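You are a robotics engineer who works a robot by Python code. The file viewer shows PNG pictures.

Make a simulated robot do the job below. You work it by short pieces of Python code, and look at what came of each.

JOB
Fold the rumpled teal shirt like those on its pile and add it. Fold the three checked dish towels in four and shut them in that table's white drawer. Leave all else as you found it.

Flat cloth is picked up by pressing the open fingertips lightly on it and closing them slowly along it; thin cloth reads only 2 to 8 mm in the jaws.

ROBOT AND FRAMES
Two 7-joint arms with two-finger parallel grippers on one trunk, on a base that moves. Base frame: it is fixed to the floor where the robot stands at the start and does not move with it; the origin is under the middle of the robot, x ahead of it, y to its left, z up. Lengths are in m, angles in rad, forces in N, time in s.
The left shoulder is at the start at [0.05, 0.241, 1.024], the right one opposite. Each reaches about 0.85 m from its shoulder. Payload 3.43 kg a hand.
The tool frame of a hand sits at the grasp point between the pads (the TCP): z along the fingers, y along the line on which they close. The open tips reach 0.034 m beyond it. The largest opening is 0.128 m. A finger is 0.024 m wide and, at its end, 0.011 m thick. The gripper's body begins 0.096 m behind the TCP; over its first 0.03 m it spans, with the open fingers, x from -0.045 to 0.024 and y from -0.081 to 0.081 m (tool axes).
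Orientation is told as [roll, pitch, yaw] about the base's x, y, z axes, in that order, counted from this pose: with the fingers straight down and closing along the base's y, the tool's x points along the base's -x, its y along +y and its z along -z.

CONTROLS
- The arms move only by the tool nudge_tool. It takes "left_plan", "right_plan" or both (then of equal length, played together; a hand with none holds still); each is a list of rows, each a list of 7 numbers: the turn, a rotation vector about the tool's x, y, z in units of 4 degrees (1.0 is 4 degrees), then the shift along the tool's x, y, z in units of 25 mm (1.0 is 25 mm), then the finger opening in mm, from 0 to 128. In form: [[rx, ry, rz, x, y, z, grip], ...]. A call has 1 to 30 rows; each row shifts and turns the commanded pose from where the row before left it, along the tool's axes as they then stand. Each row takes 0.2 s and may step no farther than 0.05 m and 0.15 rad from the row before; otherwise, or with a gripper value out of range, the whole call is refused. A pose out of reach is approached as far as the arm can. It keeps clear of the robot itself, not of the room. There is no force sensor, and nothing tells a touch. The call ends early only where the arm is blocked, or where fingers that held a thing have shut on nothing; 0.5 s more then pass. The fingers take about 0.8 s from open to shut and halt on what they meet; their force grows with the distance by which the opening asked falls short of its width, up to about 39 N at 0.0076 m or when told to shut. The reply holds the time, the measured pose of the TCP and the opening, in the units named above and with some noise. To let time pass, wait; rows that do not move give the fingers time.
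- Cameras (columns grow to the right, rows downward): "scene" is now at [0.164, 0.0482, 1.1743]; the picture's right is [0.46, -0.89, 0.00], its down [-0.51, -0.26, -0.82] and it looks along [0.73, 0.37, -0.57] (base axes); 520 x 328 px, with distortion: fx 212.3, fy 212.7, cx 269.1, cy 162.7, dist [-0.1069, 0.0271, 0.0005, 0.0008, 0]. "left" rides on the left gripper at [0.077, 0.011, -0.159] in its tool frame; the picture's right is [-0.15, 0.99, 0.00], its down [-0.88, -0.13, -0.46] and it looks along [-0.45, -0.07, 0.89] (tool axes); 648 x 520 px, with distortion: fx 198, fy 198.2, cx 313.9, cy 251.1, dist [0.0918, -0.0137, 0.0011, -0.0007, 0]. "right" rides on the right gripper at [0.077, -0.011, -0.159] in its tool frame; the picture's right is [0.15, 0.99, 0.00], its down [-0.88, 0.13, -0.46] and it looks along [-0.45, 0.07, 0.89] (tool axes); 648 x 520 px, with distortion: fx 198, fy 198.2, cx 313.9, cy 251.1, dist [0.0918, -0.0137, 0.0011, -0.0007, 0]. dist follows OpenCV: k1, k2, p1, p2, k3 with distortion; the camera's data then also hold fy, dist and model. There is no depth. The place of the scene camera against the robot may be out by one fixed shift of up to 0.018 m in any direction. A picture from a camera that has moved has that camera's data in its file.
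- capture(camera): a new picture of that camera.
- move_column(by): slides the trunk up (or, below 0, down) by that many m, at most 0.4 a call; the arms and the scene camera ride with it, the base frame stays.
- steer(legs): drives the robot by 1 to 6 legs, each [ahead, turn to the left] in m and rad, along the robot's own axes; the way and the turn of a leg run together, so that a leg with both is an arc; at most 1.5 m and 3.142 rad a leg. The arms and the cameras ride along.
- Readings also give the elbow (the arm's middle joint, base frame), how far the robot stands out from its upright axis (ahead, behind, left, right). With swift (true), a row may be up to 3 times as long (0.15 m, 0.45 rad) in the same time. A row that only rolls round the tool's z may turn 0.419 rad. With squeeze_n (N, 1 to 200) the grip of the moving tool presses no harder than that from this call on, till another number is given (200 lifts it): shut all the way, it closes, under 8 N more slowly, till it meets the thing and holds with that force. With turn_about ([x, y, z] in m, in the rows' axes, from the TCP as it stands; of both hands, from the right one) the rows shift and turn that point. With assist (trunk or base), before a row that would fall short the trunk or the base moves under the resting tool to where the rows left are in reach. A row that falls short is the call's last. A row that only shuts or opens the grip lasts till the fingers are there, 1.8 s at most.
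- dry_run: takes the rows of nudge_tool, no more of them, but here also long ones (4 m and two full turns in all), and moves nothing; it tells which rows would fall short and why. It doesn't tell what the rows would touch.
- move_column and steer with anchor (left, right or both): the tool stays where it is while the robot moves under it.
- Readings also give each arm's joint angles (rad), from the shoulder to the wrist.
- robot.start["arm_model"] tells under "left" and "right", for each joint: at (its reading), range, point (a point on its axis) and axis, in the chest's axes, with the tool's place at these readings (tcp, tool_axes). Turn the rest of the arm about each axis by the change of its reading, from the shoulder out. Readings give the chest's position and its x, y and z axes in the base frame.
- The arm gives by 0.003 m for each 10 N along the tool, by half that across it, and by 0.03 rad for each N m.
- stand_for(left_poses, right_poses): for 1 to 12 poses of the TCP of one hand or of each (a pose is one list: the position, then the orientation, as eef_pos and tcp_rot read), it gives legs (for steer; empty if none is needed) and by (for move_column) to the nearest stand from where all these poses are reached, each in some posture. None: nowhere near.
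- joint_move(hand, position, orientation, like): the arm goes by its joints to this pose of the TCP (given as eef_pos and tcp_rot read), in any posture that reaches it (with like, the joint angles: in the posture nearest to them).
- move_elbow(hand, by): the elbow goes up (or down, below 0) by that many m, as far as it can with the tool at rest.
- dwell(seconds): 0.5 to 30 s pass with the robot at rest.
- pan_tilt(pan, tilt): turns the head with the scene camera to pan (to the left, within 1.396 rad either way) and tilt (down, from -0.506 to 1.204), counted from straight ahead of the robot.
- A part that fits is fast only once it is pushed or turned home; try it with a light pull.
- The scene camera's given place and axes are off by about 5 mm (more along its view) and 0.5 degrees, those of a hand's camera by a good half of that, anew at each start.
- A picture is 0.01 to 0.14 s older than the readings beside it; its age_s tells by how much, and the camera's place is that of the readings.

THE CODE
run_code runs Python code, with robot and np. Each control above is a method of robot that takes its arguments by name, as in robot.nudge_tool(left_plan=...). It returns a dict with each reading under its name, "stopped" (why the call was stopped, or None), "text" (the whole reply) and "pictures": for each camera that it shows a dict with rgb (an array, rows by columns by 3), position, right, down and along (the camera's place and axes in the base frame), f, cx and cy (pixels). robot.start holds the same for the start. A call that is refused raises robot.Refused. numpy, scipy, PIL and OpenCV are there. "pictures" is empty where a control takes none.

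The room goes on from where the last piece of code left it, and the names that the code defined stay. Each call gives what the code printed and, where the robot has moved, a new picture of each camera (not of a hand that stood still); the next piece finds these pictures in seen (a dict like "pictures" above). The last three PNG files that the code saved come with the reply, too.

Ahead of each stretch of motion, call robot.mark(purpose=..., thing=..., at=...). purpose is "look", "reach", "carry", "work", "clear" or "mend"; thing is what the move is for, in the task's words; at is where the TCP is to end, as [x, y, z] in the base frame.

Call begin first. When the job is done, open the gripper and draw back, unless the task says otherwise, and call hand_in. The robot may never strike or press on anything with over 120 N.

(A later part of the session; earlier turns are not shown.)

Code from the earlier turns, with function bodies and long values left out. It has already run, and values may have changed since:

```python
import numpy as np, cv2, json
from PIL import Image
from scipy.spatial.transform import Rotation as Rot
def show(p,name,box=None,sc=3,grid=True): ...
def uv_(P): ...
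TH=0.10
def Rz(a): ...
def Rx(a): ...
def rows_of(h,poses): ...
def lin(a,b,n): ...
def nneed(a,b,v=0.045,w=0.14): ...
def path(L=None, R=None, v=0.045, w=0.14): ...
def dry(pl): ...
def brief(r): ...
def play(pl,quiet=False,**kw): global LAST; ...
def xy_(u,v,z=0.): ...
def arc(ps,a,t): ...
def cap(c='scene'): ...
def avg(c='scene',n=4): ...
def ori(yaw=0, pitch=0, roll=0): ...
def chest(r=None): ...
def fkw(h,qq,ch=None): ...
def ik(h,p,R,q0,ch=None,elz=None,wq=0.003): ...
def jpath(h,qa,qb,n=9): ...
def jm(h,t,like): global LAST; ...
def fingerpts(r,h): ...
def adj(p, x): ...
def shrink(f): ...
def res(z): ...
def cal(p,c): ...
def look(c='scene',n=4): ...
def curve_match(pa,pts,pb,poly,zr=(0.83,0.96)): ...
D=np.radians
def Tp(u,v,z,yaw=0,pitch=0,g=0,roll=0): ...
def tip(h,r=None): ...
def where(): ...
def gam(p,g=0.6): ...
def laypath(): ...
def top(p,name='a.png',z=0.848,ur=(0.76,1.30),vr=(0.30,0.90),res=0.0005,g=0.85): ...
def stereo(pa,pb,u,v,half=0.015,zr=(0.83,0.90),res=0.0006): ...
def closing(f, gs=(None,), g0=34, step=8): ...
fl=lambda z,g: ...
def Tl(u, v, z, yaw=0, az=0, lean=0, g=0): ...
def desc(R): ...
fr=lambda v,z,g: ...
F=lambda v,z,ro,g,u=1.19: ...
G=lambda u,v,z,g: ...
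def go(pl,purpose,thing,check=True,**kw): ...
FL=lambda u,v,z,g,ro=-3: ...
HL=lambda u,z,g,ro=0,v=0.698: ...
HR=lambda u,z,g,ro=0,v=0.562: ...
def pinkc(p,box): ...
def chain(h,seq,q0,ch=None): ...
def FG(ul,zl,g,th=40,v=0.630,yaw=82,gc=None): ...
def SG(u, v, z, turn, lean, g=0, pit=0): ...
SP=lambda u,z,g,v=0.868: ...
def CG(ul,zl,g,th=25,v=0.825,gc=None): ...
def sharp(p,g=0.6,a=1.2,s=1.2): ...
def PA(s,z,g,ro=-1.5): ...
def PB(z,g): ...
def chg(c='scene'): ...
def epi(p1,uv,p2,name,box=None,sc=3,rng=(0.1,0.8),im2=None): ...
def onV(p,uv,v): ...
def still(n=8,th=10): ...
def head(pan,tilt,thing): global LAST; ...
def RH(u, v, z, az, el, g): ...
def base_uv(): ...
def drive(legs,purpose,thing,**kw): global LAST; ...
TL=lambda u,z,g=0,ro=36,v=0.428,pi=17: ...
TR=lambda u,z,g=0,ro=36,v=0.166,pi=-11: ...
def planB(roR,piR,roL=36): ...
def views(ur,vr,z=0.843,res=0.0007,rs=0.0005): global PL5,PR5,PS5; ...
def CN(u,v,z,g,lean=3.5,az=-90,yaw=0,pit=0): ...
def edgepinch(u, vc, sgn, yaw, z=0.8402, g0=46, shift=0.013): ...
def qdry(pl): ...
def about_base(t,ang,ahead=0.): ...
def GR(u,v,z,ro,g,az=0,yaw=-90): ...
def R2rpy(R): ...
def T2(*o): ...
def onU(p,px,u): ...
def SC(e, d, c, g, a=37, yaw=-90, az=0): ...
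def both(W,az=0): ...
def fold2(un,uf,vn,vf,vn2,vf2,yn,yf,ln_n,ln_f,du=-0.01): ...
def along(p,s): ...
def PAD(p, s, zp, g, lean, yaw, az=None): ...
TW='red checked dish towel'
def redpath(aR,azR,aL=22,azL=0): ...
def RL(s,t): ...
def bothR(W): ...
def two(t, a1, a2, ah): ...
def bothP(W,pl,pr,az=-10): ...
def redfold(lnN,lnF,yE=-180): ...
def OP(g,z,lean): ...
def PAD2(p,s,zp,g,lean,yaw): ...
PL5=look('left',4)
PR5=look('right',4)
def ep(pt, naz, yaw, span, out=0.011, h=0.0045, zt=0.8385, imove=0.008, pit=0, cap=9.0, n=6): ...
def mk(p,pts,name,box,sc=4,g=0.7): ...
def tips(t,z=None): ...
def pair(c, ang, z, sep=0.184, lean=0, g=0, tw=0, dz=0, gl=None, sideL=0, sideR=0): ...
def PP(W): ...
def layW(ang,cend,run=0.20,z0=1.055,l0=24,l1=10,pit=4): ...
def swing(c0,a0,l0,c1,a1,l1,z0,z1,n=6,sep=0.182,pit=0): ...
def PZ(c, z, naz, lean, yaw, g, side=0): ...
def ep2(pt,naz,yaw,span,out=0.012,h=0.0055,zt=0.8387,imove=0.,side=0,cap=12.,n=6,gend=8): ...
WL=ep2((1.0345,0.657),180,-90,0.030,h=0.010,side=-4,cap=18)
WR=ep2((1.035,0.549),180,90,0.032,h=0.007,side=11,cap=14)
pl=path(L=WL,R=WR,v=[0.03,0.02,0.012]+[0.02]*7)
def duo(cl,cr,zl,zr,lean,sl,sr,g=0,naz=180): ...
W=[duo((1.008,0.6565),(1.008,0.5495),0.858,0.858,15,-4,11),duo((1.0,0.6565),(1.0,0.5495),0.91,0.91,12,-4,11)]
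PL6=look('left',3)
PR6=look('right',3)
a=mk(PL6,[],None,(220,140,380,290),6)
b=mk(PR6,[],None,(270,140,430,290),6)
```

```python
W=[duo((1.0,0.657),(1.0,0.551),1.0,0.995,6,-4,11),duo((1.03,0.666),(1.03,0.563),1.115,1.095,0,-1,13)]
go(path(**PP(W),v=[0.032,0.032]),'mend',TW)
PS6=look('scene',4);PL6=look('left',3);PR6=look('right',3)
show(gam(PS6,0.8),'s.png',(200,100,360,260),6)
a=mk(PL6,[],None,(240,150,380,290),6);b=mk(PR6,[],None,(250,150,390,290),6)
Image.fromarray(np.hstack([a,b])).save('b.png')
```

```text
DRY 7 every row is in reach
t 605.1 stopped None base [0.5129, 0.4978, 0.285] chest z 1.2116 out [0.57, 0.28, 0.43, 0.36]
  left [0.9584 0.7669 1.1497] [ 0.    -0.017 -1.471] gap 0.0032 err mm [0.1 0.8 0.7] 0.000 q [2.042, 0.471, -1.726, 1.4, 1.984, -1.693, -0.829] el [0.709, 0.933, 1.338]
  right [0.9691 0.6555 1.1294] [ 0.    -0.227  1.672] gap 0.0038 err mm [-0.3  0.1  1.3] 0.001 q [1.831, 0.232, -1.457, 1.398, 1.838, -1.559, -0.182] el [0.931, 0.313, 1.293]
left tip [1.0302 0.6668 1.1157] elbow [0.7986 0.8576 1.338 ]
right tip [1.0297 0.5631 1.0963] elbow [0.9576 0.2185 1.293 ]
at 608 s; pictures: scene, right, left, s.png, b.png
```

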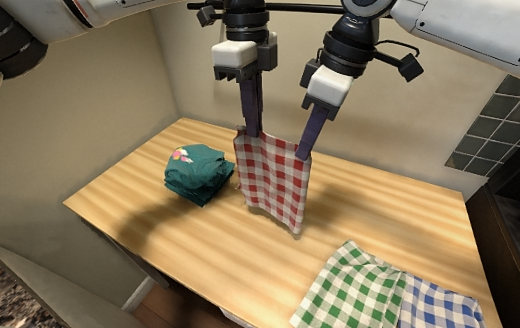

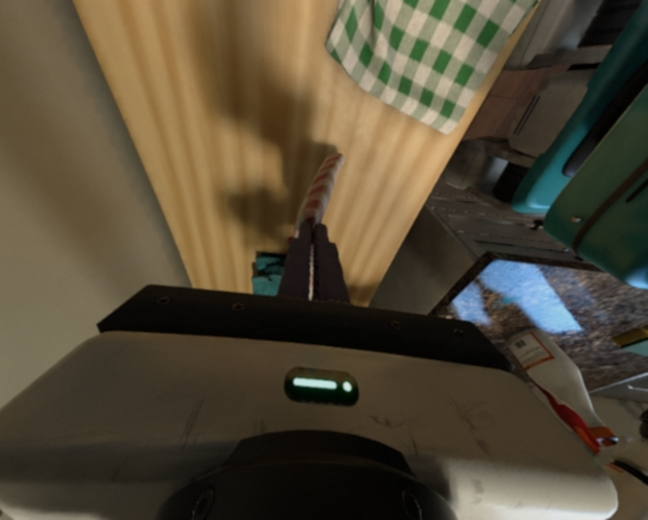

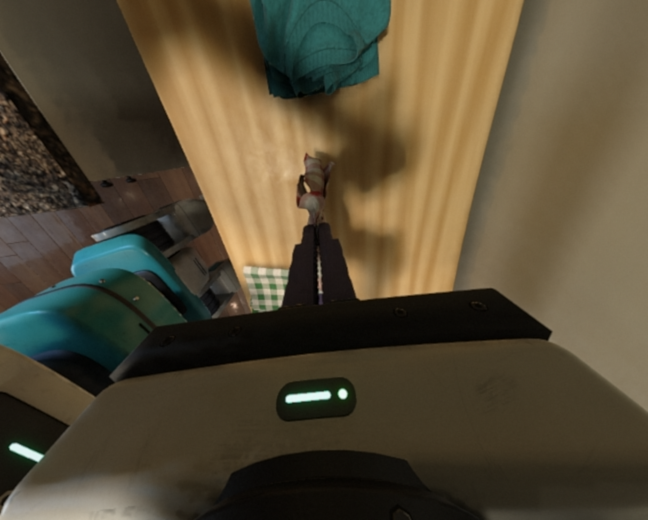

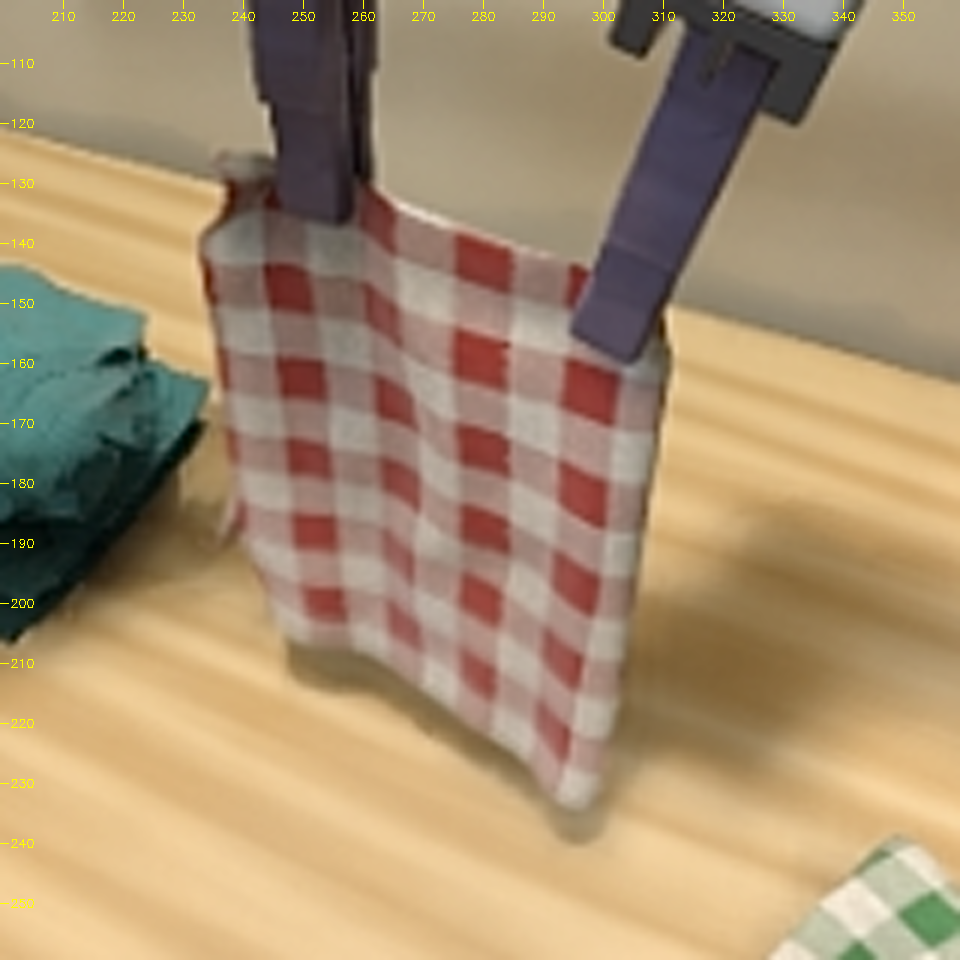

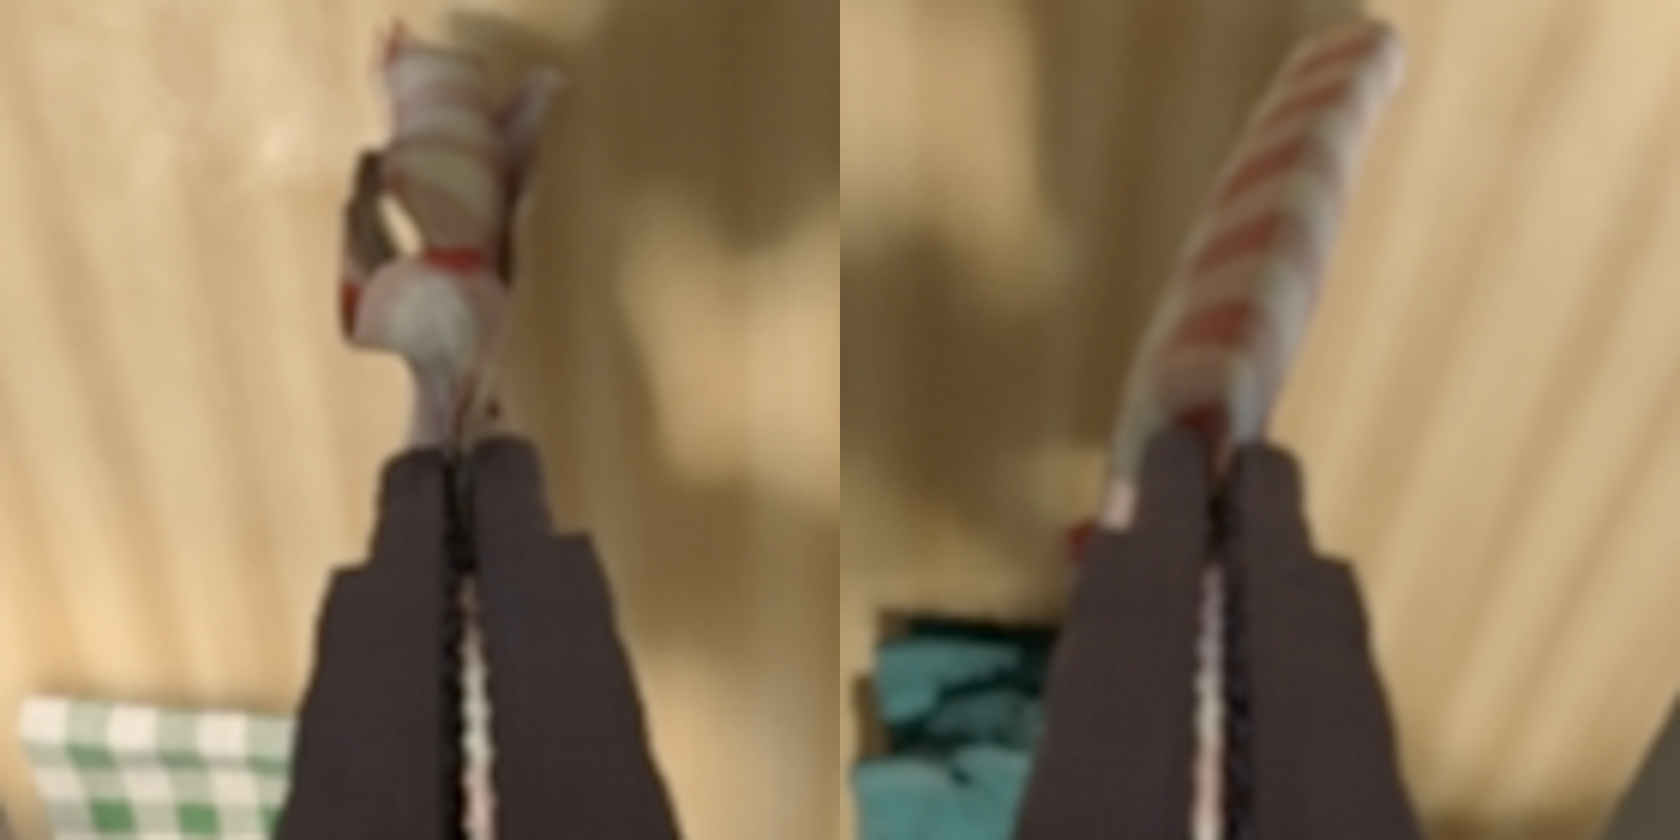

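```python
PS6=look('scene',6);PL6=look('left',6)
show(sharp(PS6,0.8,1.0),'s.png',(222,115,282,225),10)
show(sharp(PL6,0.5,1.0),'l.png',(285,145,345,235),12)
for px in [(306.5,154),(332.5,162.5),(302,175.5),(320,159)]:
    T2((PS6,(236.5,190.5)),(PL6,px))
for px in [(306.5,154),(332.5,162.5),(302,175.5),(320,159)]:
    T2((PS6,(247,205)),(PL6,px))
T2((PS6,(295,234)),(PR6,(250+(1385-840)/6,150+30/6)))
```

```text
[1.0246 0.7316 0.9082] [array([-0.1,  0. ]), array([0.1, 0.1])]
[1.0531 0.7258 0.8932] [array([ 7.4, -2.8]), array([-9.8, -7.9])]
[1.0076 0.7082 0.9405] [array([ 2.8, -0.7]), array([-3.4, -3.1])]
[1.0393 0.7284 0.8993] [array([ 4. , -1.1]), array([-4.9, -4.5])]
[1.0289 0.7198 0.8409] [array([-3.8,  0.6]), array([4. , 4.5])]
[1.0653 0.7136 0.8119] [array([ 4.5, -1.6]), array([-5.2, -4.6])]
[1.0094 0.694  0.8815] [array([-0.6,  0.1]), array([0.7, 0.6])]
[1.0475 0.7164 0.8244] [array([ 0.7, -0.2]), array([-0.7, -0.7])]
[0.9884 0.5421 0.8704] [array([0.8, 0.6]), array([-0.5,  1.5])]
at 608 s; pictures: s.png, l.png
```

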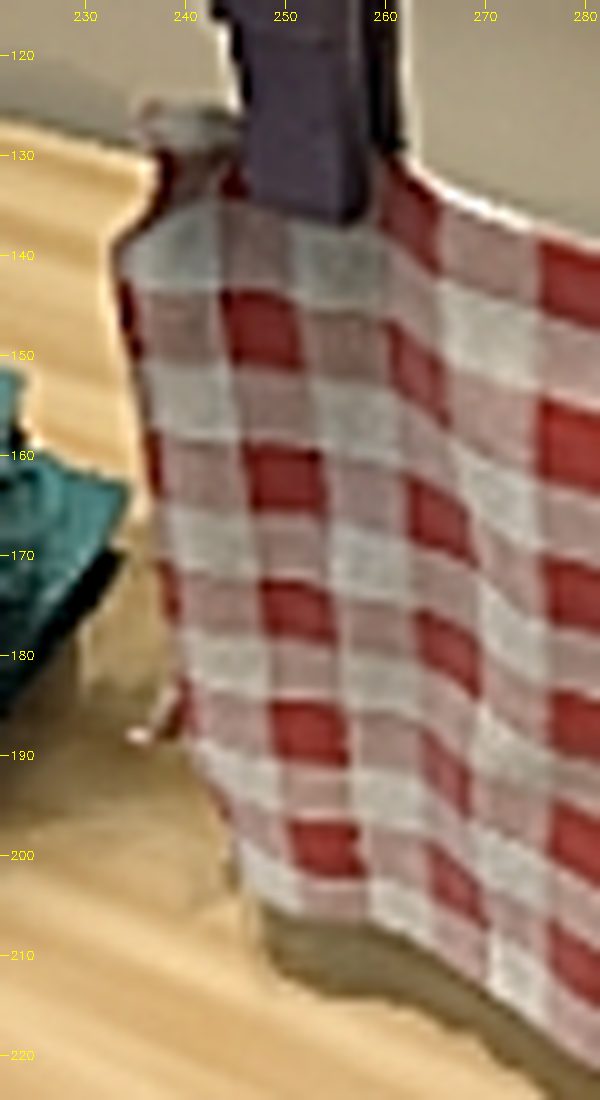

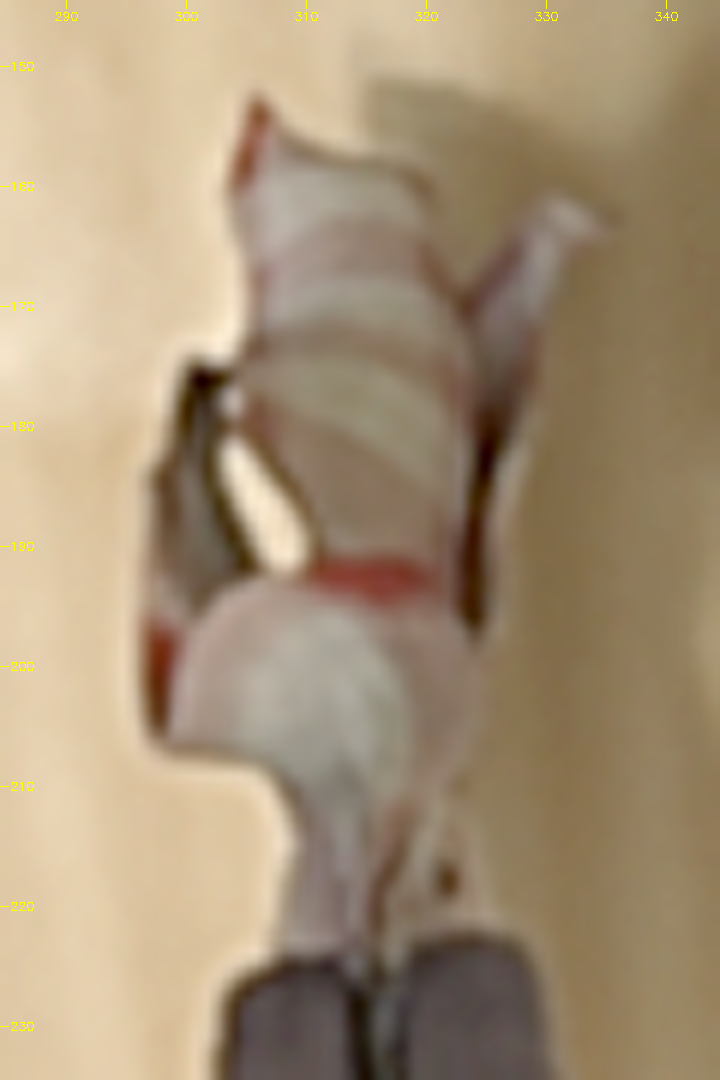

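```python
def sh(dv,dz,du=0): return duo((1.03+du,0.666+dv),(1.03+du,0.563+dv),1.115+dz,1.095+dz,0,-1,13)
W=[sh(-0.02,0.03),sh(-0.035,-0.012),sh(-0.005,0.025),sh(0.0,-0.015),sh(-0.03,0.02),sh(-0.01,0.0)]
pl=path(**PP(W),v=0.0499);print(len(pl['left']))
go(pl,'mend',TW)
PS6=look('scene',4);PL6=look('left',4);PR6=look('right',3)
show(gam(PS6,0.8),'s.png',(200,100,360,260),6)
show(sharp(PL6,0.5,1.0),'l.png',(280,145,350,235),10)
```

```text
6
DRY 6 every row is in reach
t 610.3 stopped None base [0.5129, 0.4978, 0.285] chest z 1.2123 out [0.57, 0.28, 0.42, 0.36]
  left [0.9601 0.7579 1.1488] [ 0.    -0.017 -1.47 ] gap 0.0032 err mm [ 0.8  1.8 -0.2] 0.001 q [2.032, 0.452, -1.714, 1.396, 1.979, -1.691, -0.81] el [0.714, 0.929, 1.337]
  right [0.9717 0.6462 1.1286] [ 0.    -0.227  1.672] gap 0.0038 err mm [1.3 0.7 0.5] 0.001 q [1.822, 0.262, -1.45, 1.424, 1.831, -1.564, -0.183] el [0.932, 0.304, 1.29]
left tip [1.031  0.6577 1.1148] elbow [0.8032 0.8531 1.337 ]
right tip [1.0313 0.5536 1.0955] elbow [0.9577 0.2094 1.29  ]
at 613 s; pictures: scene, right, left, s.png, l.png
```

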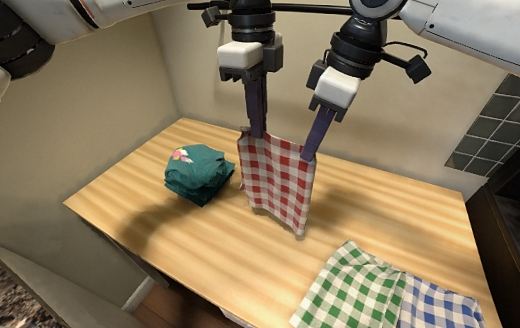

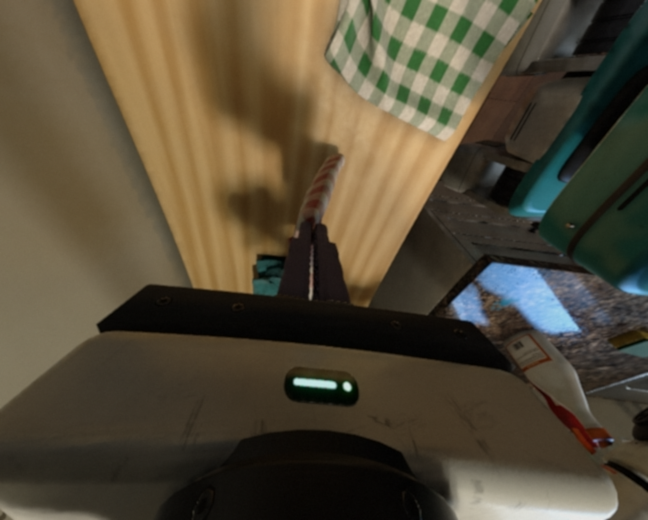

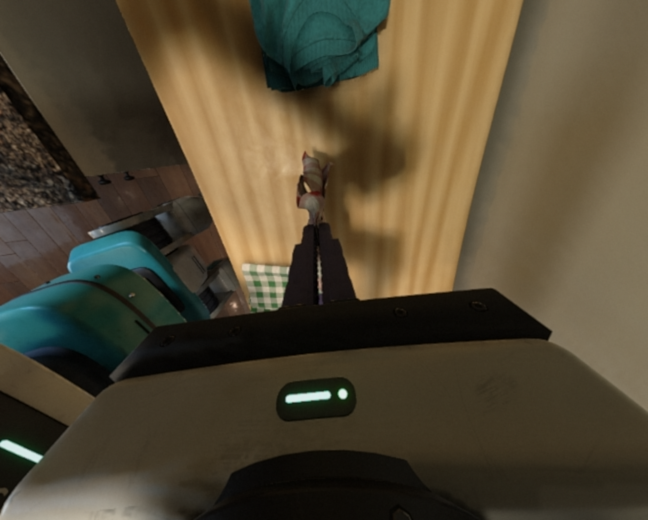

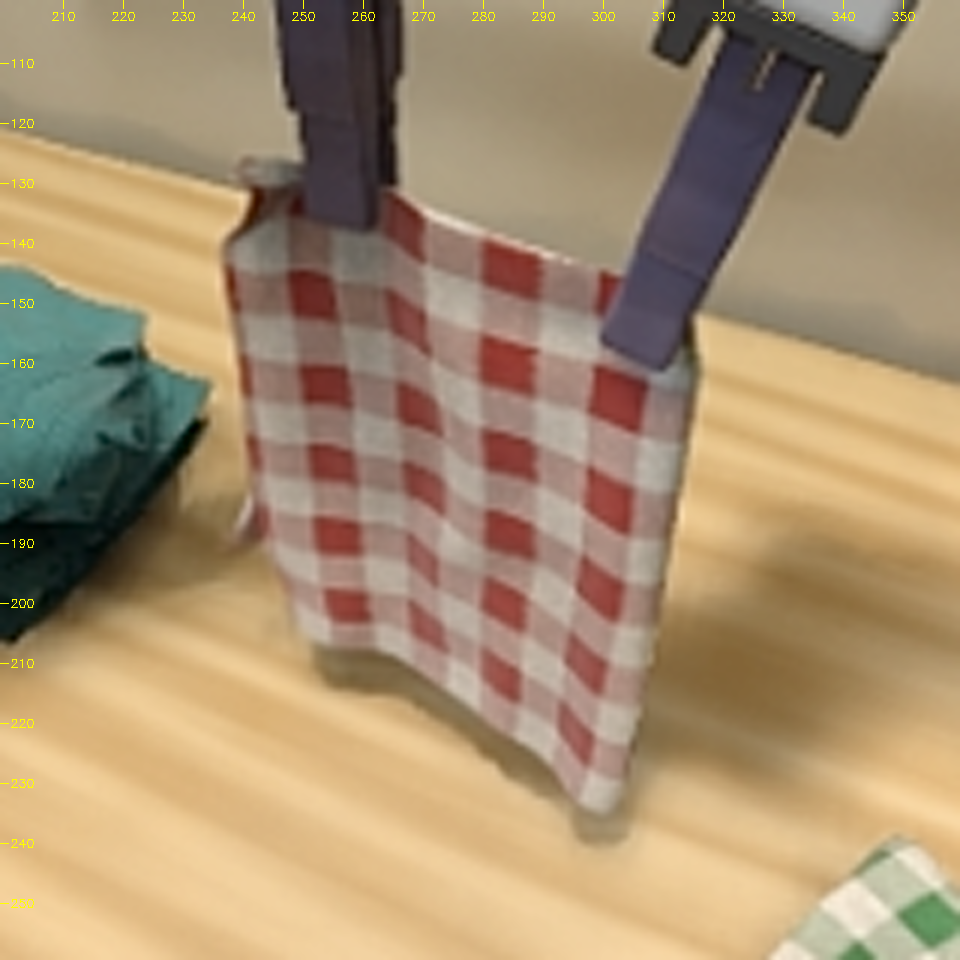

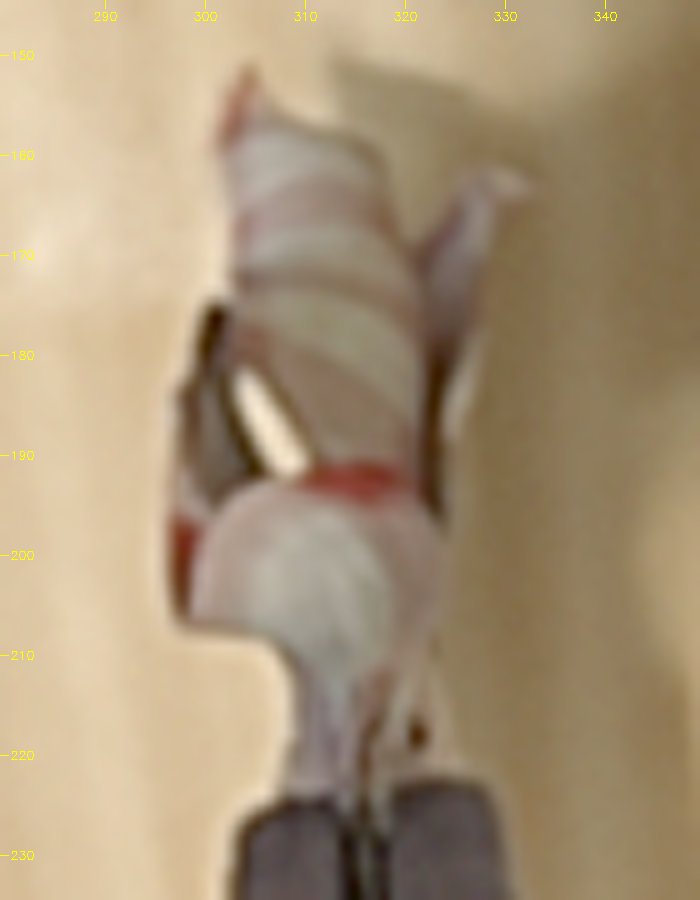

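```python
def d2(u,v,z,roll,dz=0,g=0,sep=0.106,sl=-4,sr=11): return duo((u,v+sep),(u,v),z+dz,z,-roll,sl,sr,g)
WA=[d2(1.10,0.562,1.10,14,0.008,sep=0.105,sl=-2,sr=12),d2(1.15,0.568,1.088,22),d2(1.12,0.566,1.056,24)]
plA=path(**PP(WA),v=[0.03,0.025,0.02]);print(qdry(plA))
WB=[d2(0.965,0.54,1.01,26),d2(0.915,0.536,0.955,28),d2(0.86,0.532,0.893,32),d2(0.825,0.53,0.86,36),d2(0.815,0.53,0.851,38)]
print(qdry(path(**PP(WA+[[about_base(x,0,-0.115) for x in w] for w in WB]),v=0.1,w=0.3)))
```

```text
every row is in reach
every row is in reach
at 613 s; pictures: scene
```

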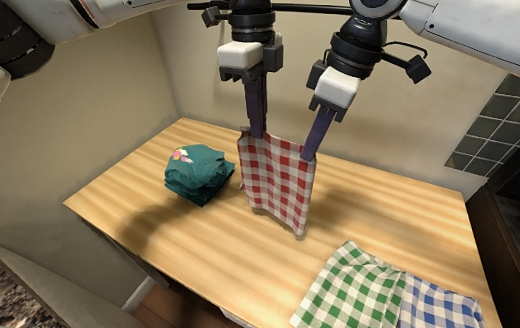

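```python
go(plA,'mend',TW,check=False)
drive([[-0.115,0.0]],'mend',TW)
PS6=look('scene',3);show(gam(PS6,0.8),'s.png',(170,100,370,260),5)
```

```text
t 615.9 stopped None base [0.5129, 0.4978, 0.285] chest z 1.213 out [0.6, 0.28, 0.47, 0.35]
  left [1.0331 0.7827 1.0867] [ 0.422 -0.065 -1.496] gap 0.0032 err mm [-0.3  1.3 -0.3] 0.004 q [1.929, 0.607, -1.785, 1.625, 1.597, -1.21, -0.731] el [0.694, 0.968, 1.302]
  right [1.0452 0.6674 1.0872] [-0.422 -0.175  1.754] gap 0.0038 err mm [0.2 0.2 0.7] 0.006 q [1.829, 0.232, -1.634, 1.506, 1.433, -1.342, -0.122] el [0.932, 0.313, 1.29]
left tip [1.1199 0.6733 1.0557] elbow [0.7872 0.8939 1.302 ]
right tip [1.12   0.5663 1.0567] elbow [0.9586 0.2184 1.29  ]
None [0.4515 0.4254 0.183 ]
left tip [1.005  0.6521 1.0564] elbow [0.6724 0.8722 1.302 ]
right tip [1.0045 0.5447 1.0574] elbow [0.843  0.1978 1.29  ]
at 619 s; pictures: scene, right, left, s.png
```

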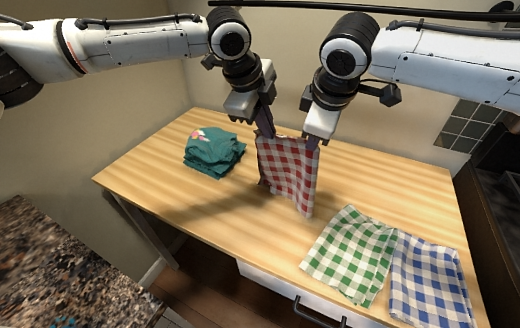

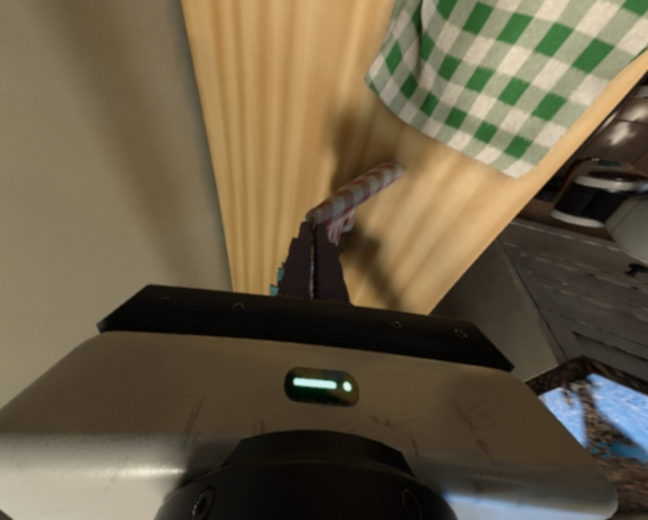

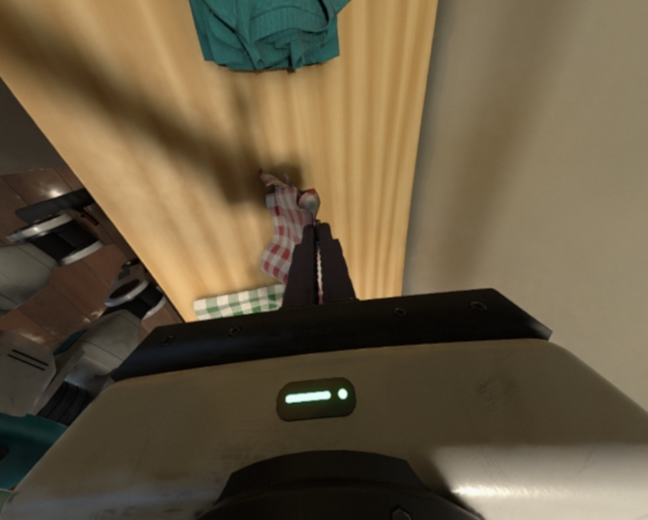

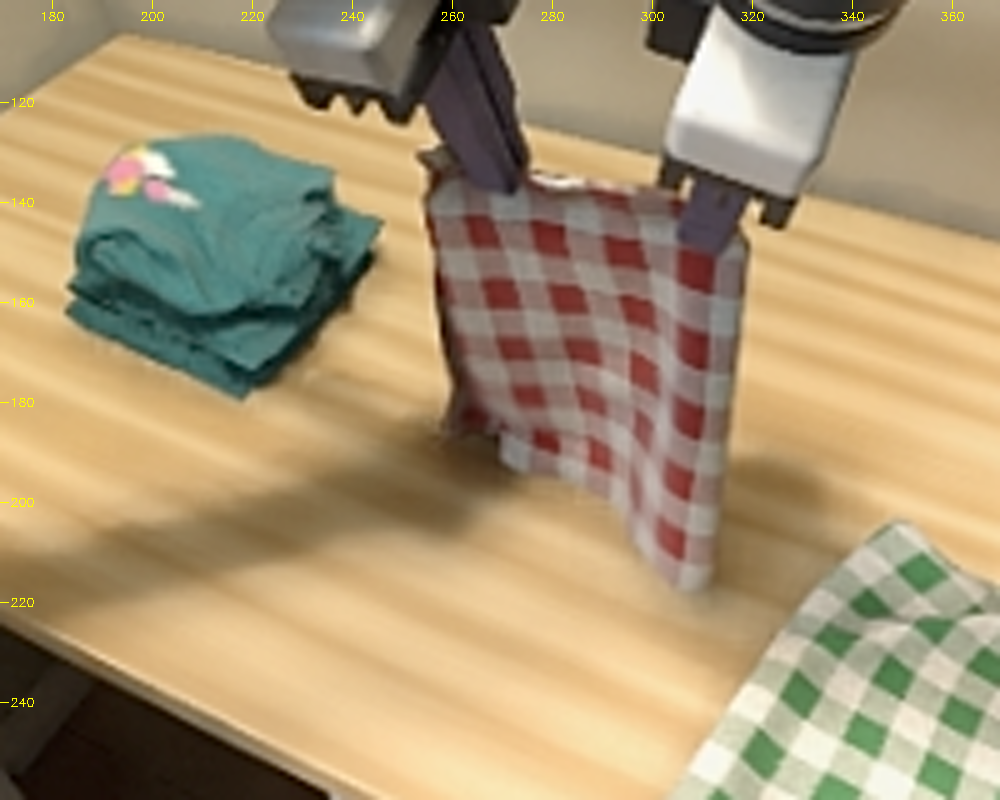

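```python
PL6=look('left',4);PR6=look('right',4)
show(sharp(PL6,0.5,0.8),'l.png',(245,155,345,300),7)
show(sharp(PR6,0.5,0.8),'r.png',(295,145,420,255),8)
T2((PS6,(308,217)),(PR6,(402,167)))
T2((PS6,(258,186)),(PL6,(261,171)))
T2((PS6,(271,192)),(PL6,(267,205)))
T2((PS6,(308,217)),(PL6,(261,267)))
```

```text
[0.9504 0.5085 0.8482] [array([0.8, 0.5]), array([-1. ,  1.7])]
[1.0036 0.6941 0.8405] [array([ 0.4, -0.2]), array([-0.7, -0.5])]
[0.9931 0.6398 0.851 ] [array([ 1.3, -0.7]), array([-2.3, -1.3])]
[0.9496 0.5114 0.8494] [array([-0.2,  0.1]), array([0.3, 0.1])]
at 620 s; pictures: l.png, r.png
```

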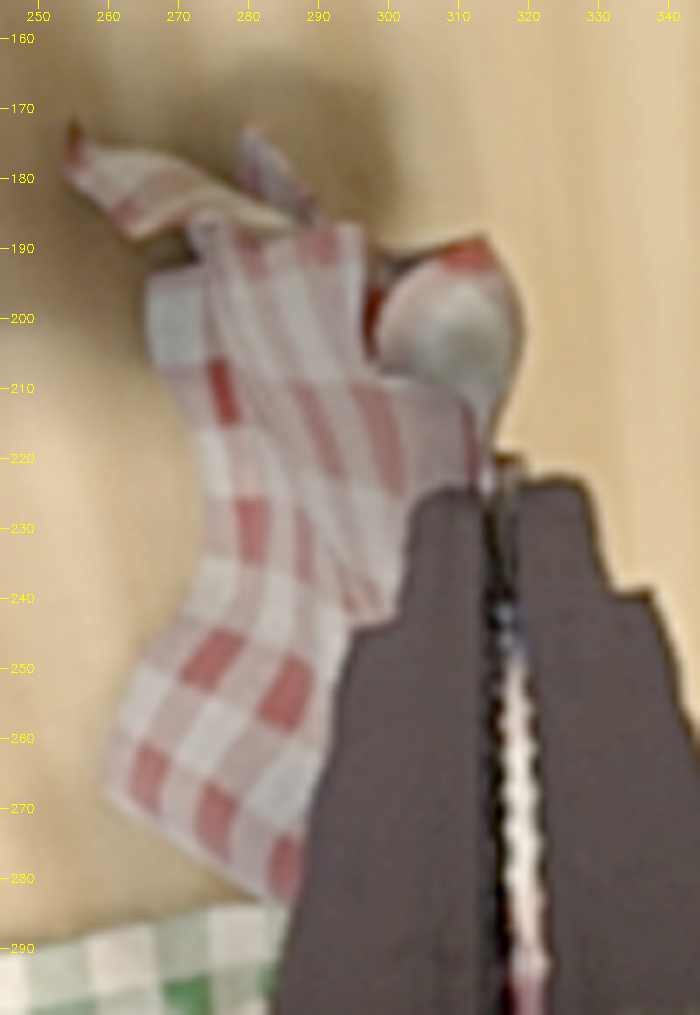

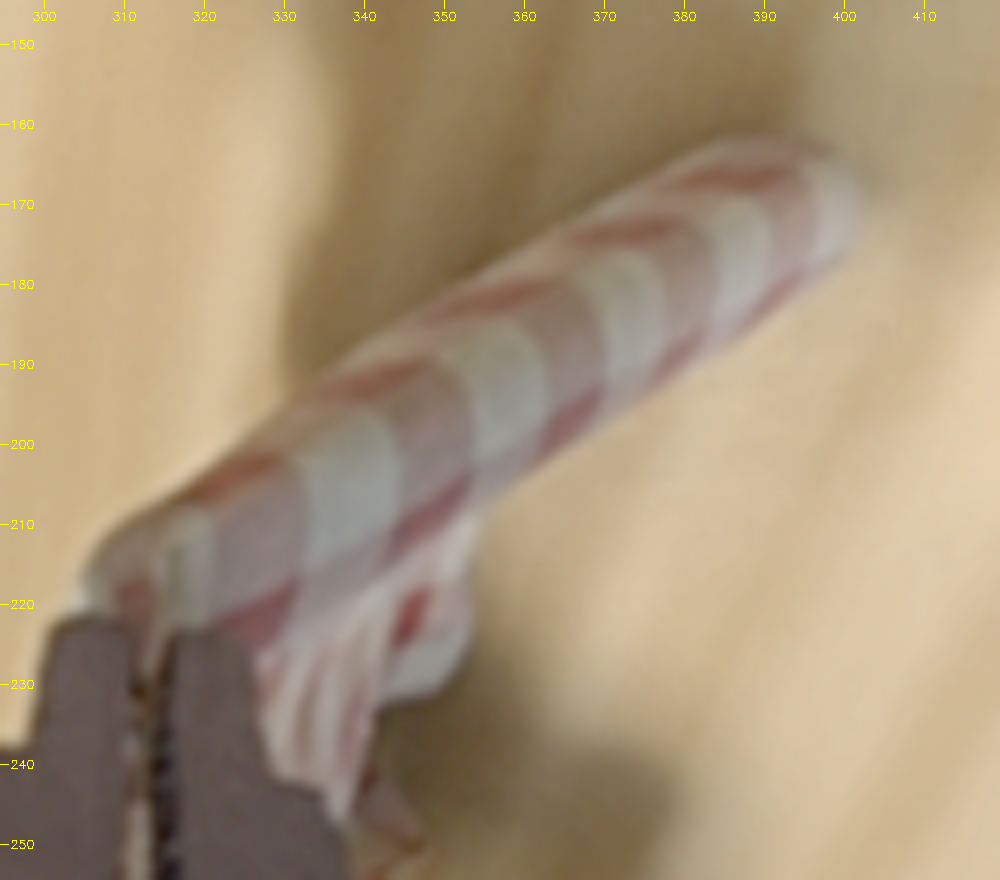

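```python
def d3(c,naz,z,lean,sl=-4,sr=11,dz=0,g=0,sep=0.106):
    e=np.array([np.cos(D(naz-90)),np.sin(D(naz-90))]);c=np.array(c,float)
    return duo(c+e*sep/2,c-e*sep/2,z+dz,z,lean,sl,sr,g,naz)
c0=np.array((1.005,0.598));c1=np.array((0.925,0.745))
S=[d3(c0+(c1-c0)*t,180-90*t,1.057+0.028*min(1,2.5*t),-24+46*t,-4+7*t,11+4*t,-0.006*t) for t in np.linspace(0,1,6)[1:]]
Ld=[d3((0.918,0.715),90,1.05,24,3,15,-0.005),d3((0.908,0.665),90,1.0,26,3,15,-0.003),d3((0.899,0.61),90,0.94,28,3,15),d3((0.893,0.56),90,0.878,30,3,15),d3((0.89,0.535),90,0.853,32,3,15)]
pl=path(**PP(S+Ld),v=[0.04]*5+[0.028,0.028,0.028,0.028,0.02],w=0.145);print(len(pl['left']),qdry(pl))
```

```text
28 every row is in reach
at 620 s; pictures: scene
```

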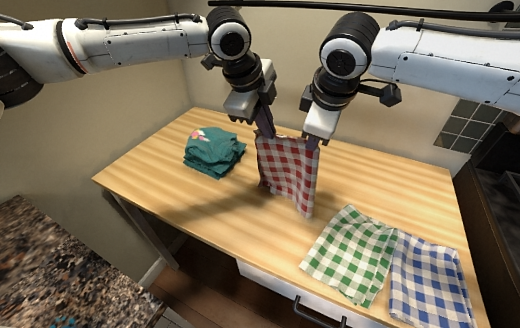

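```python
go(path(**PP(S),v=0.04,w=0.145),'mend',TW)
PS6=look('scene',3);PL6=look('left',3);PR6=look('right',3)
a=mk(PL6,[],None,(240,140,400,290),5);b=mk(PR6,[],None,(240,140,400,290),5)
Image.fromarray(np.hstack([a,b])).save('b.png');show(gam(PS6,0.8),'s.png',(130,80,330,260),5)
```

```text
DRY 15 every row is in reach
t 623.2 stopped None base [0.4063, 0.4683, 0.283] chest z 1.213 out [0.65, 0.28, 0.4, 0.3]
  left [0.8988 0.826  1.1103] [-0.384  0.044 -3.056] gap 0.0032 err mm [ 0.6 -0.1 -0.2] 0.007 q [1.96, 0.346, -1.854, 1.206, 1.62, -1.754, -2.553] el [0.628, 0.872, 1.321]
  right [0.7855 0.8151 1.1153] [ 0.398 -0.241  0.002] gap 0.0029 err mm [-0.2 -0.1 -0.2] 0.003 q [1.862, -0.276, -1.531, 1.148, 1.552, -1.286, 1.703] el [0.76, 0.425, 1.298]
left tip [0.9783 0.7449 1.0788] elbow [0.7119 0.8049 1.321 ]
right tip [0.8717 0.745  1.0849] elbow [0.7986 0.347  1.298 ]
at 625 s; pictures: scene, right, left, b.png, s.png
```

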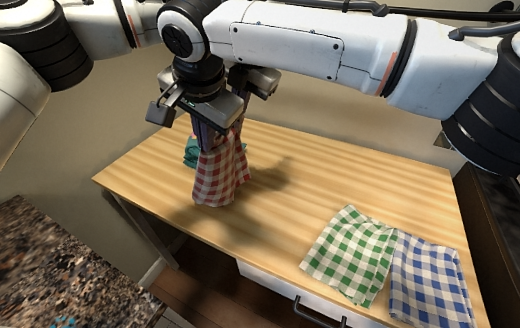

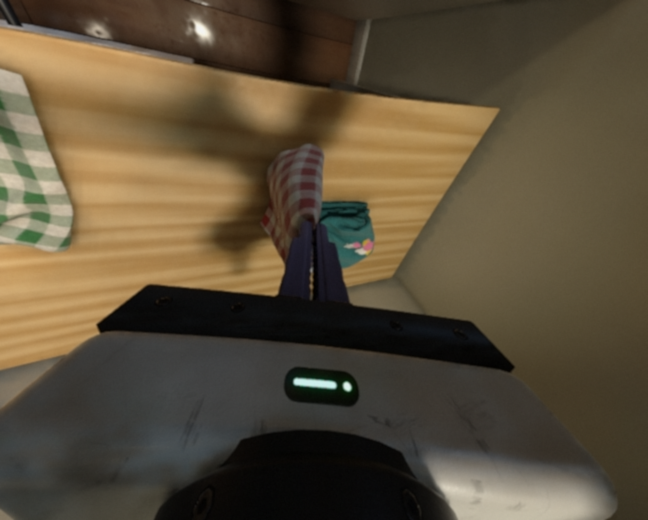

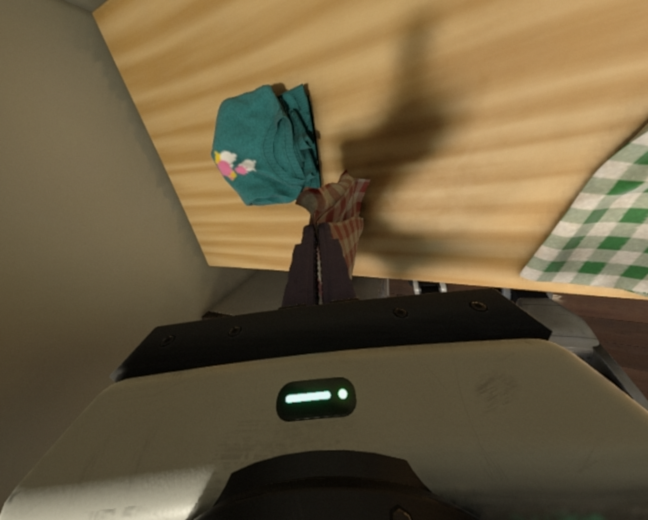

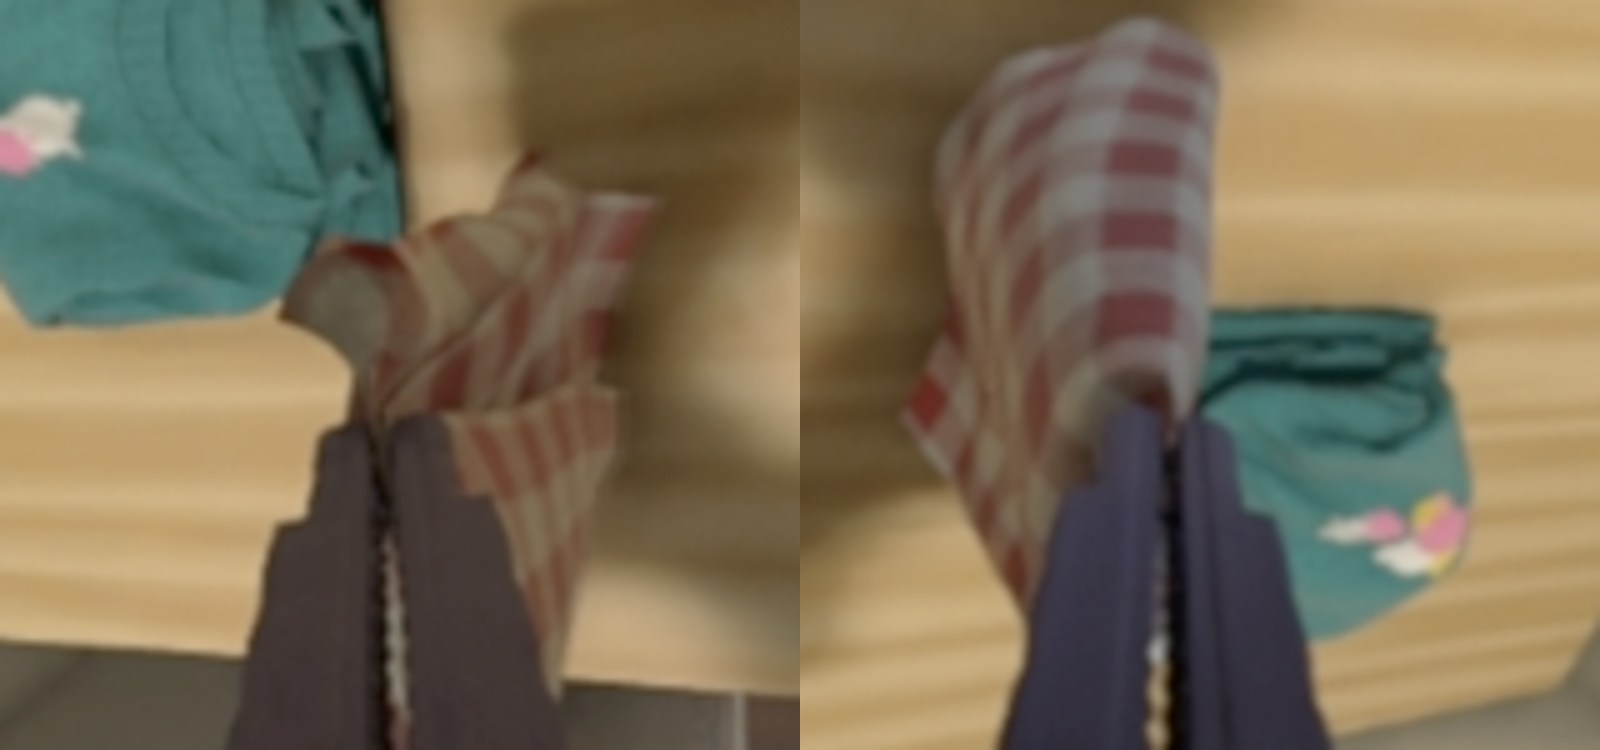

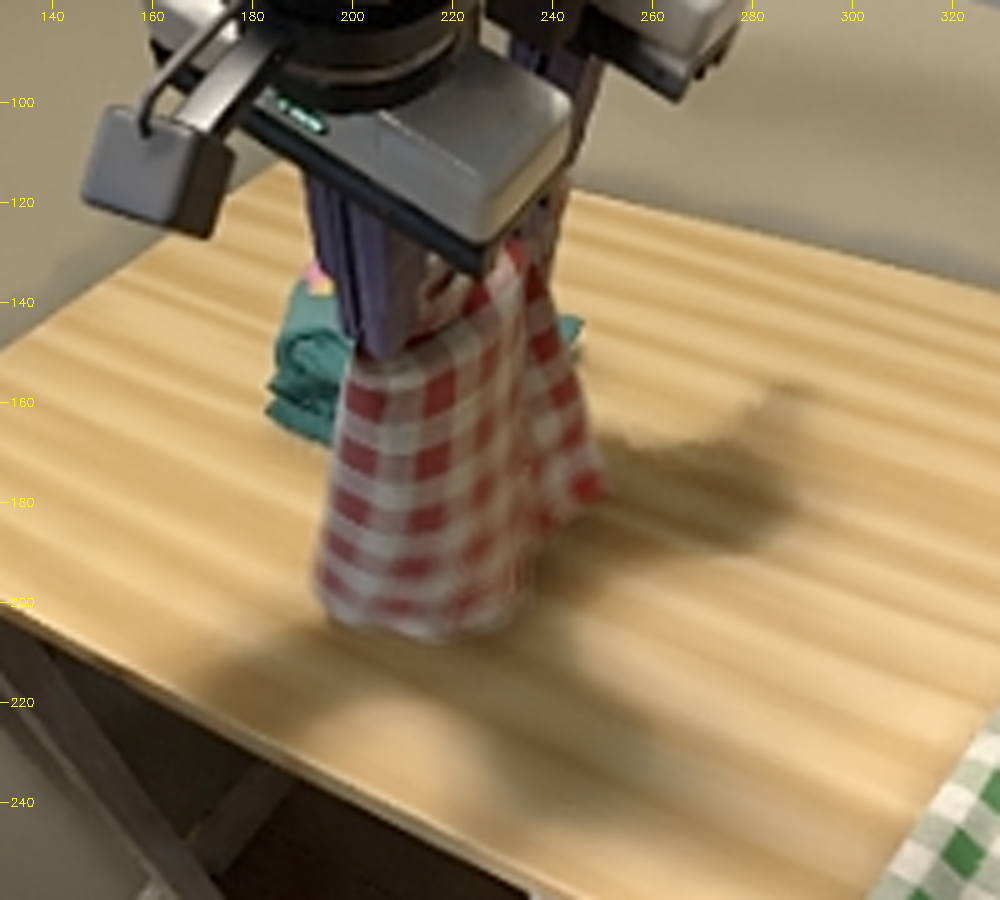

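```python
go(path(**PP(Ld),v=[0.028,0.028,0.028,0.028,0.02],w=0.145),'mend',TW)
views((0.76,1.08),(0.46,0.84),z=0.85,res=0.0005,rs=0.0005)
```

```text
DRY 13 every row is in reach
t 628.4 stopped None base [0.4063, 0.4682, 0.283] chest z 1.2137 out [0.57, 0.28, 0.3, 0.43]
  left [0.8844 0.6087 0.8819] [-0.56   0.044 -3.072] gap 0.0035 err mm [-0.5  0.3  0.1] 0.003 q [1.52, -0.297, -2.04, 0.916, 1.48, -1.635, -2.11] el [0.694, 0.688, 1.19]
  right [0.7724 0.5982 0.881 ] [ 0.573 -0.222 -0.04 ] gap 0.0029 err mm [0.  0.5 0.1] 0.002 q [1.452, 0.473, -1.957, 2.117, 0.682, -0.887, 2.251] el [0.825, 0.206, 1.173]
left tip [0.9426 0.5354 0.8531] elbow [0.7592 0.6153 1.19  ]
right tip [0.8371 0.5355 0.8531] elbow [0.8414 0.1226 1.173 ]
at 629 s; pictures: scene, right, left, t.png, a.png
```

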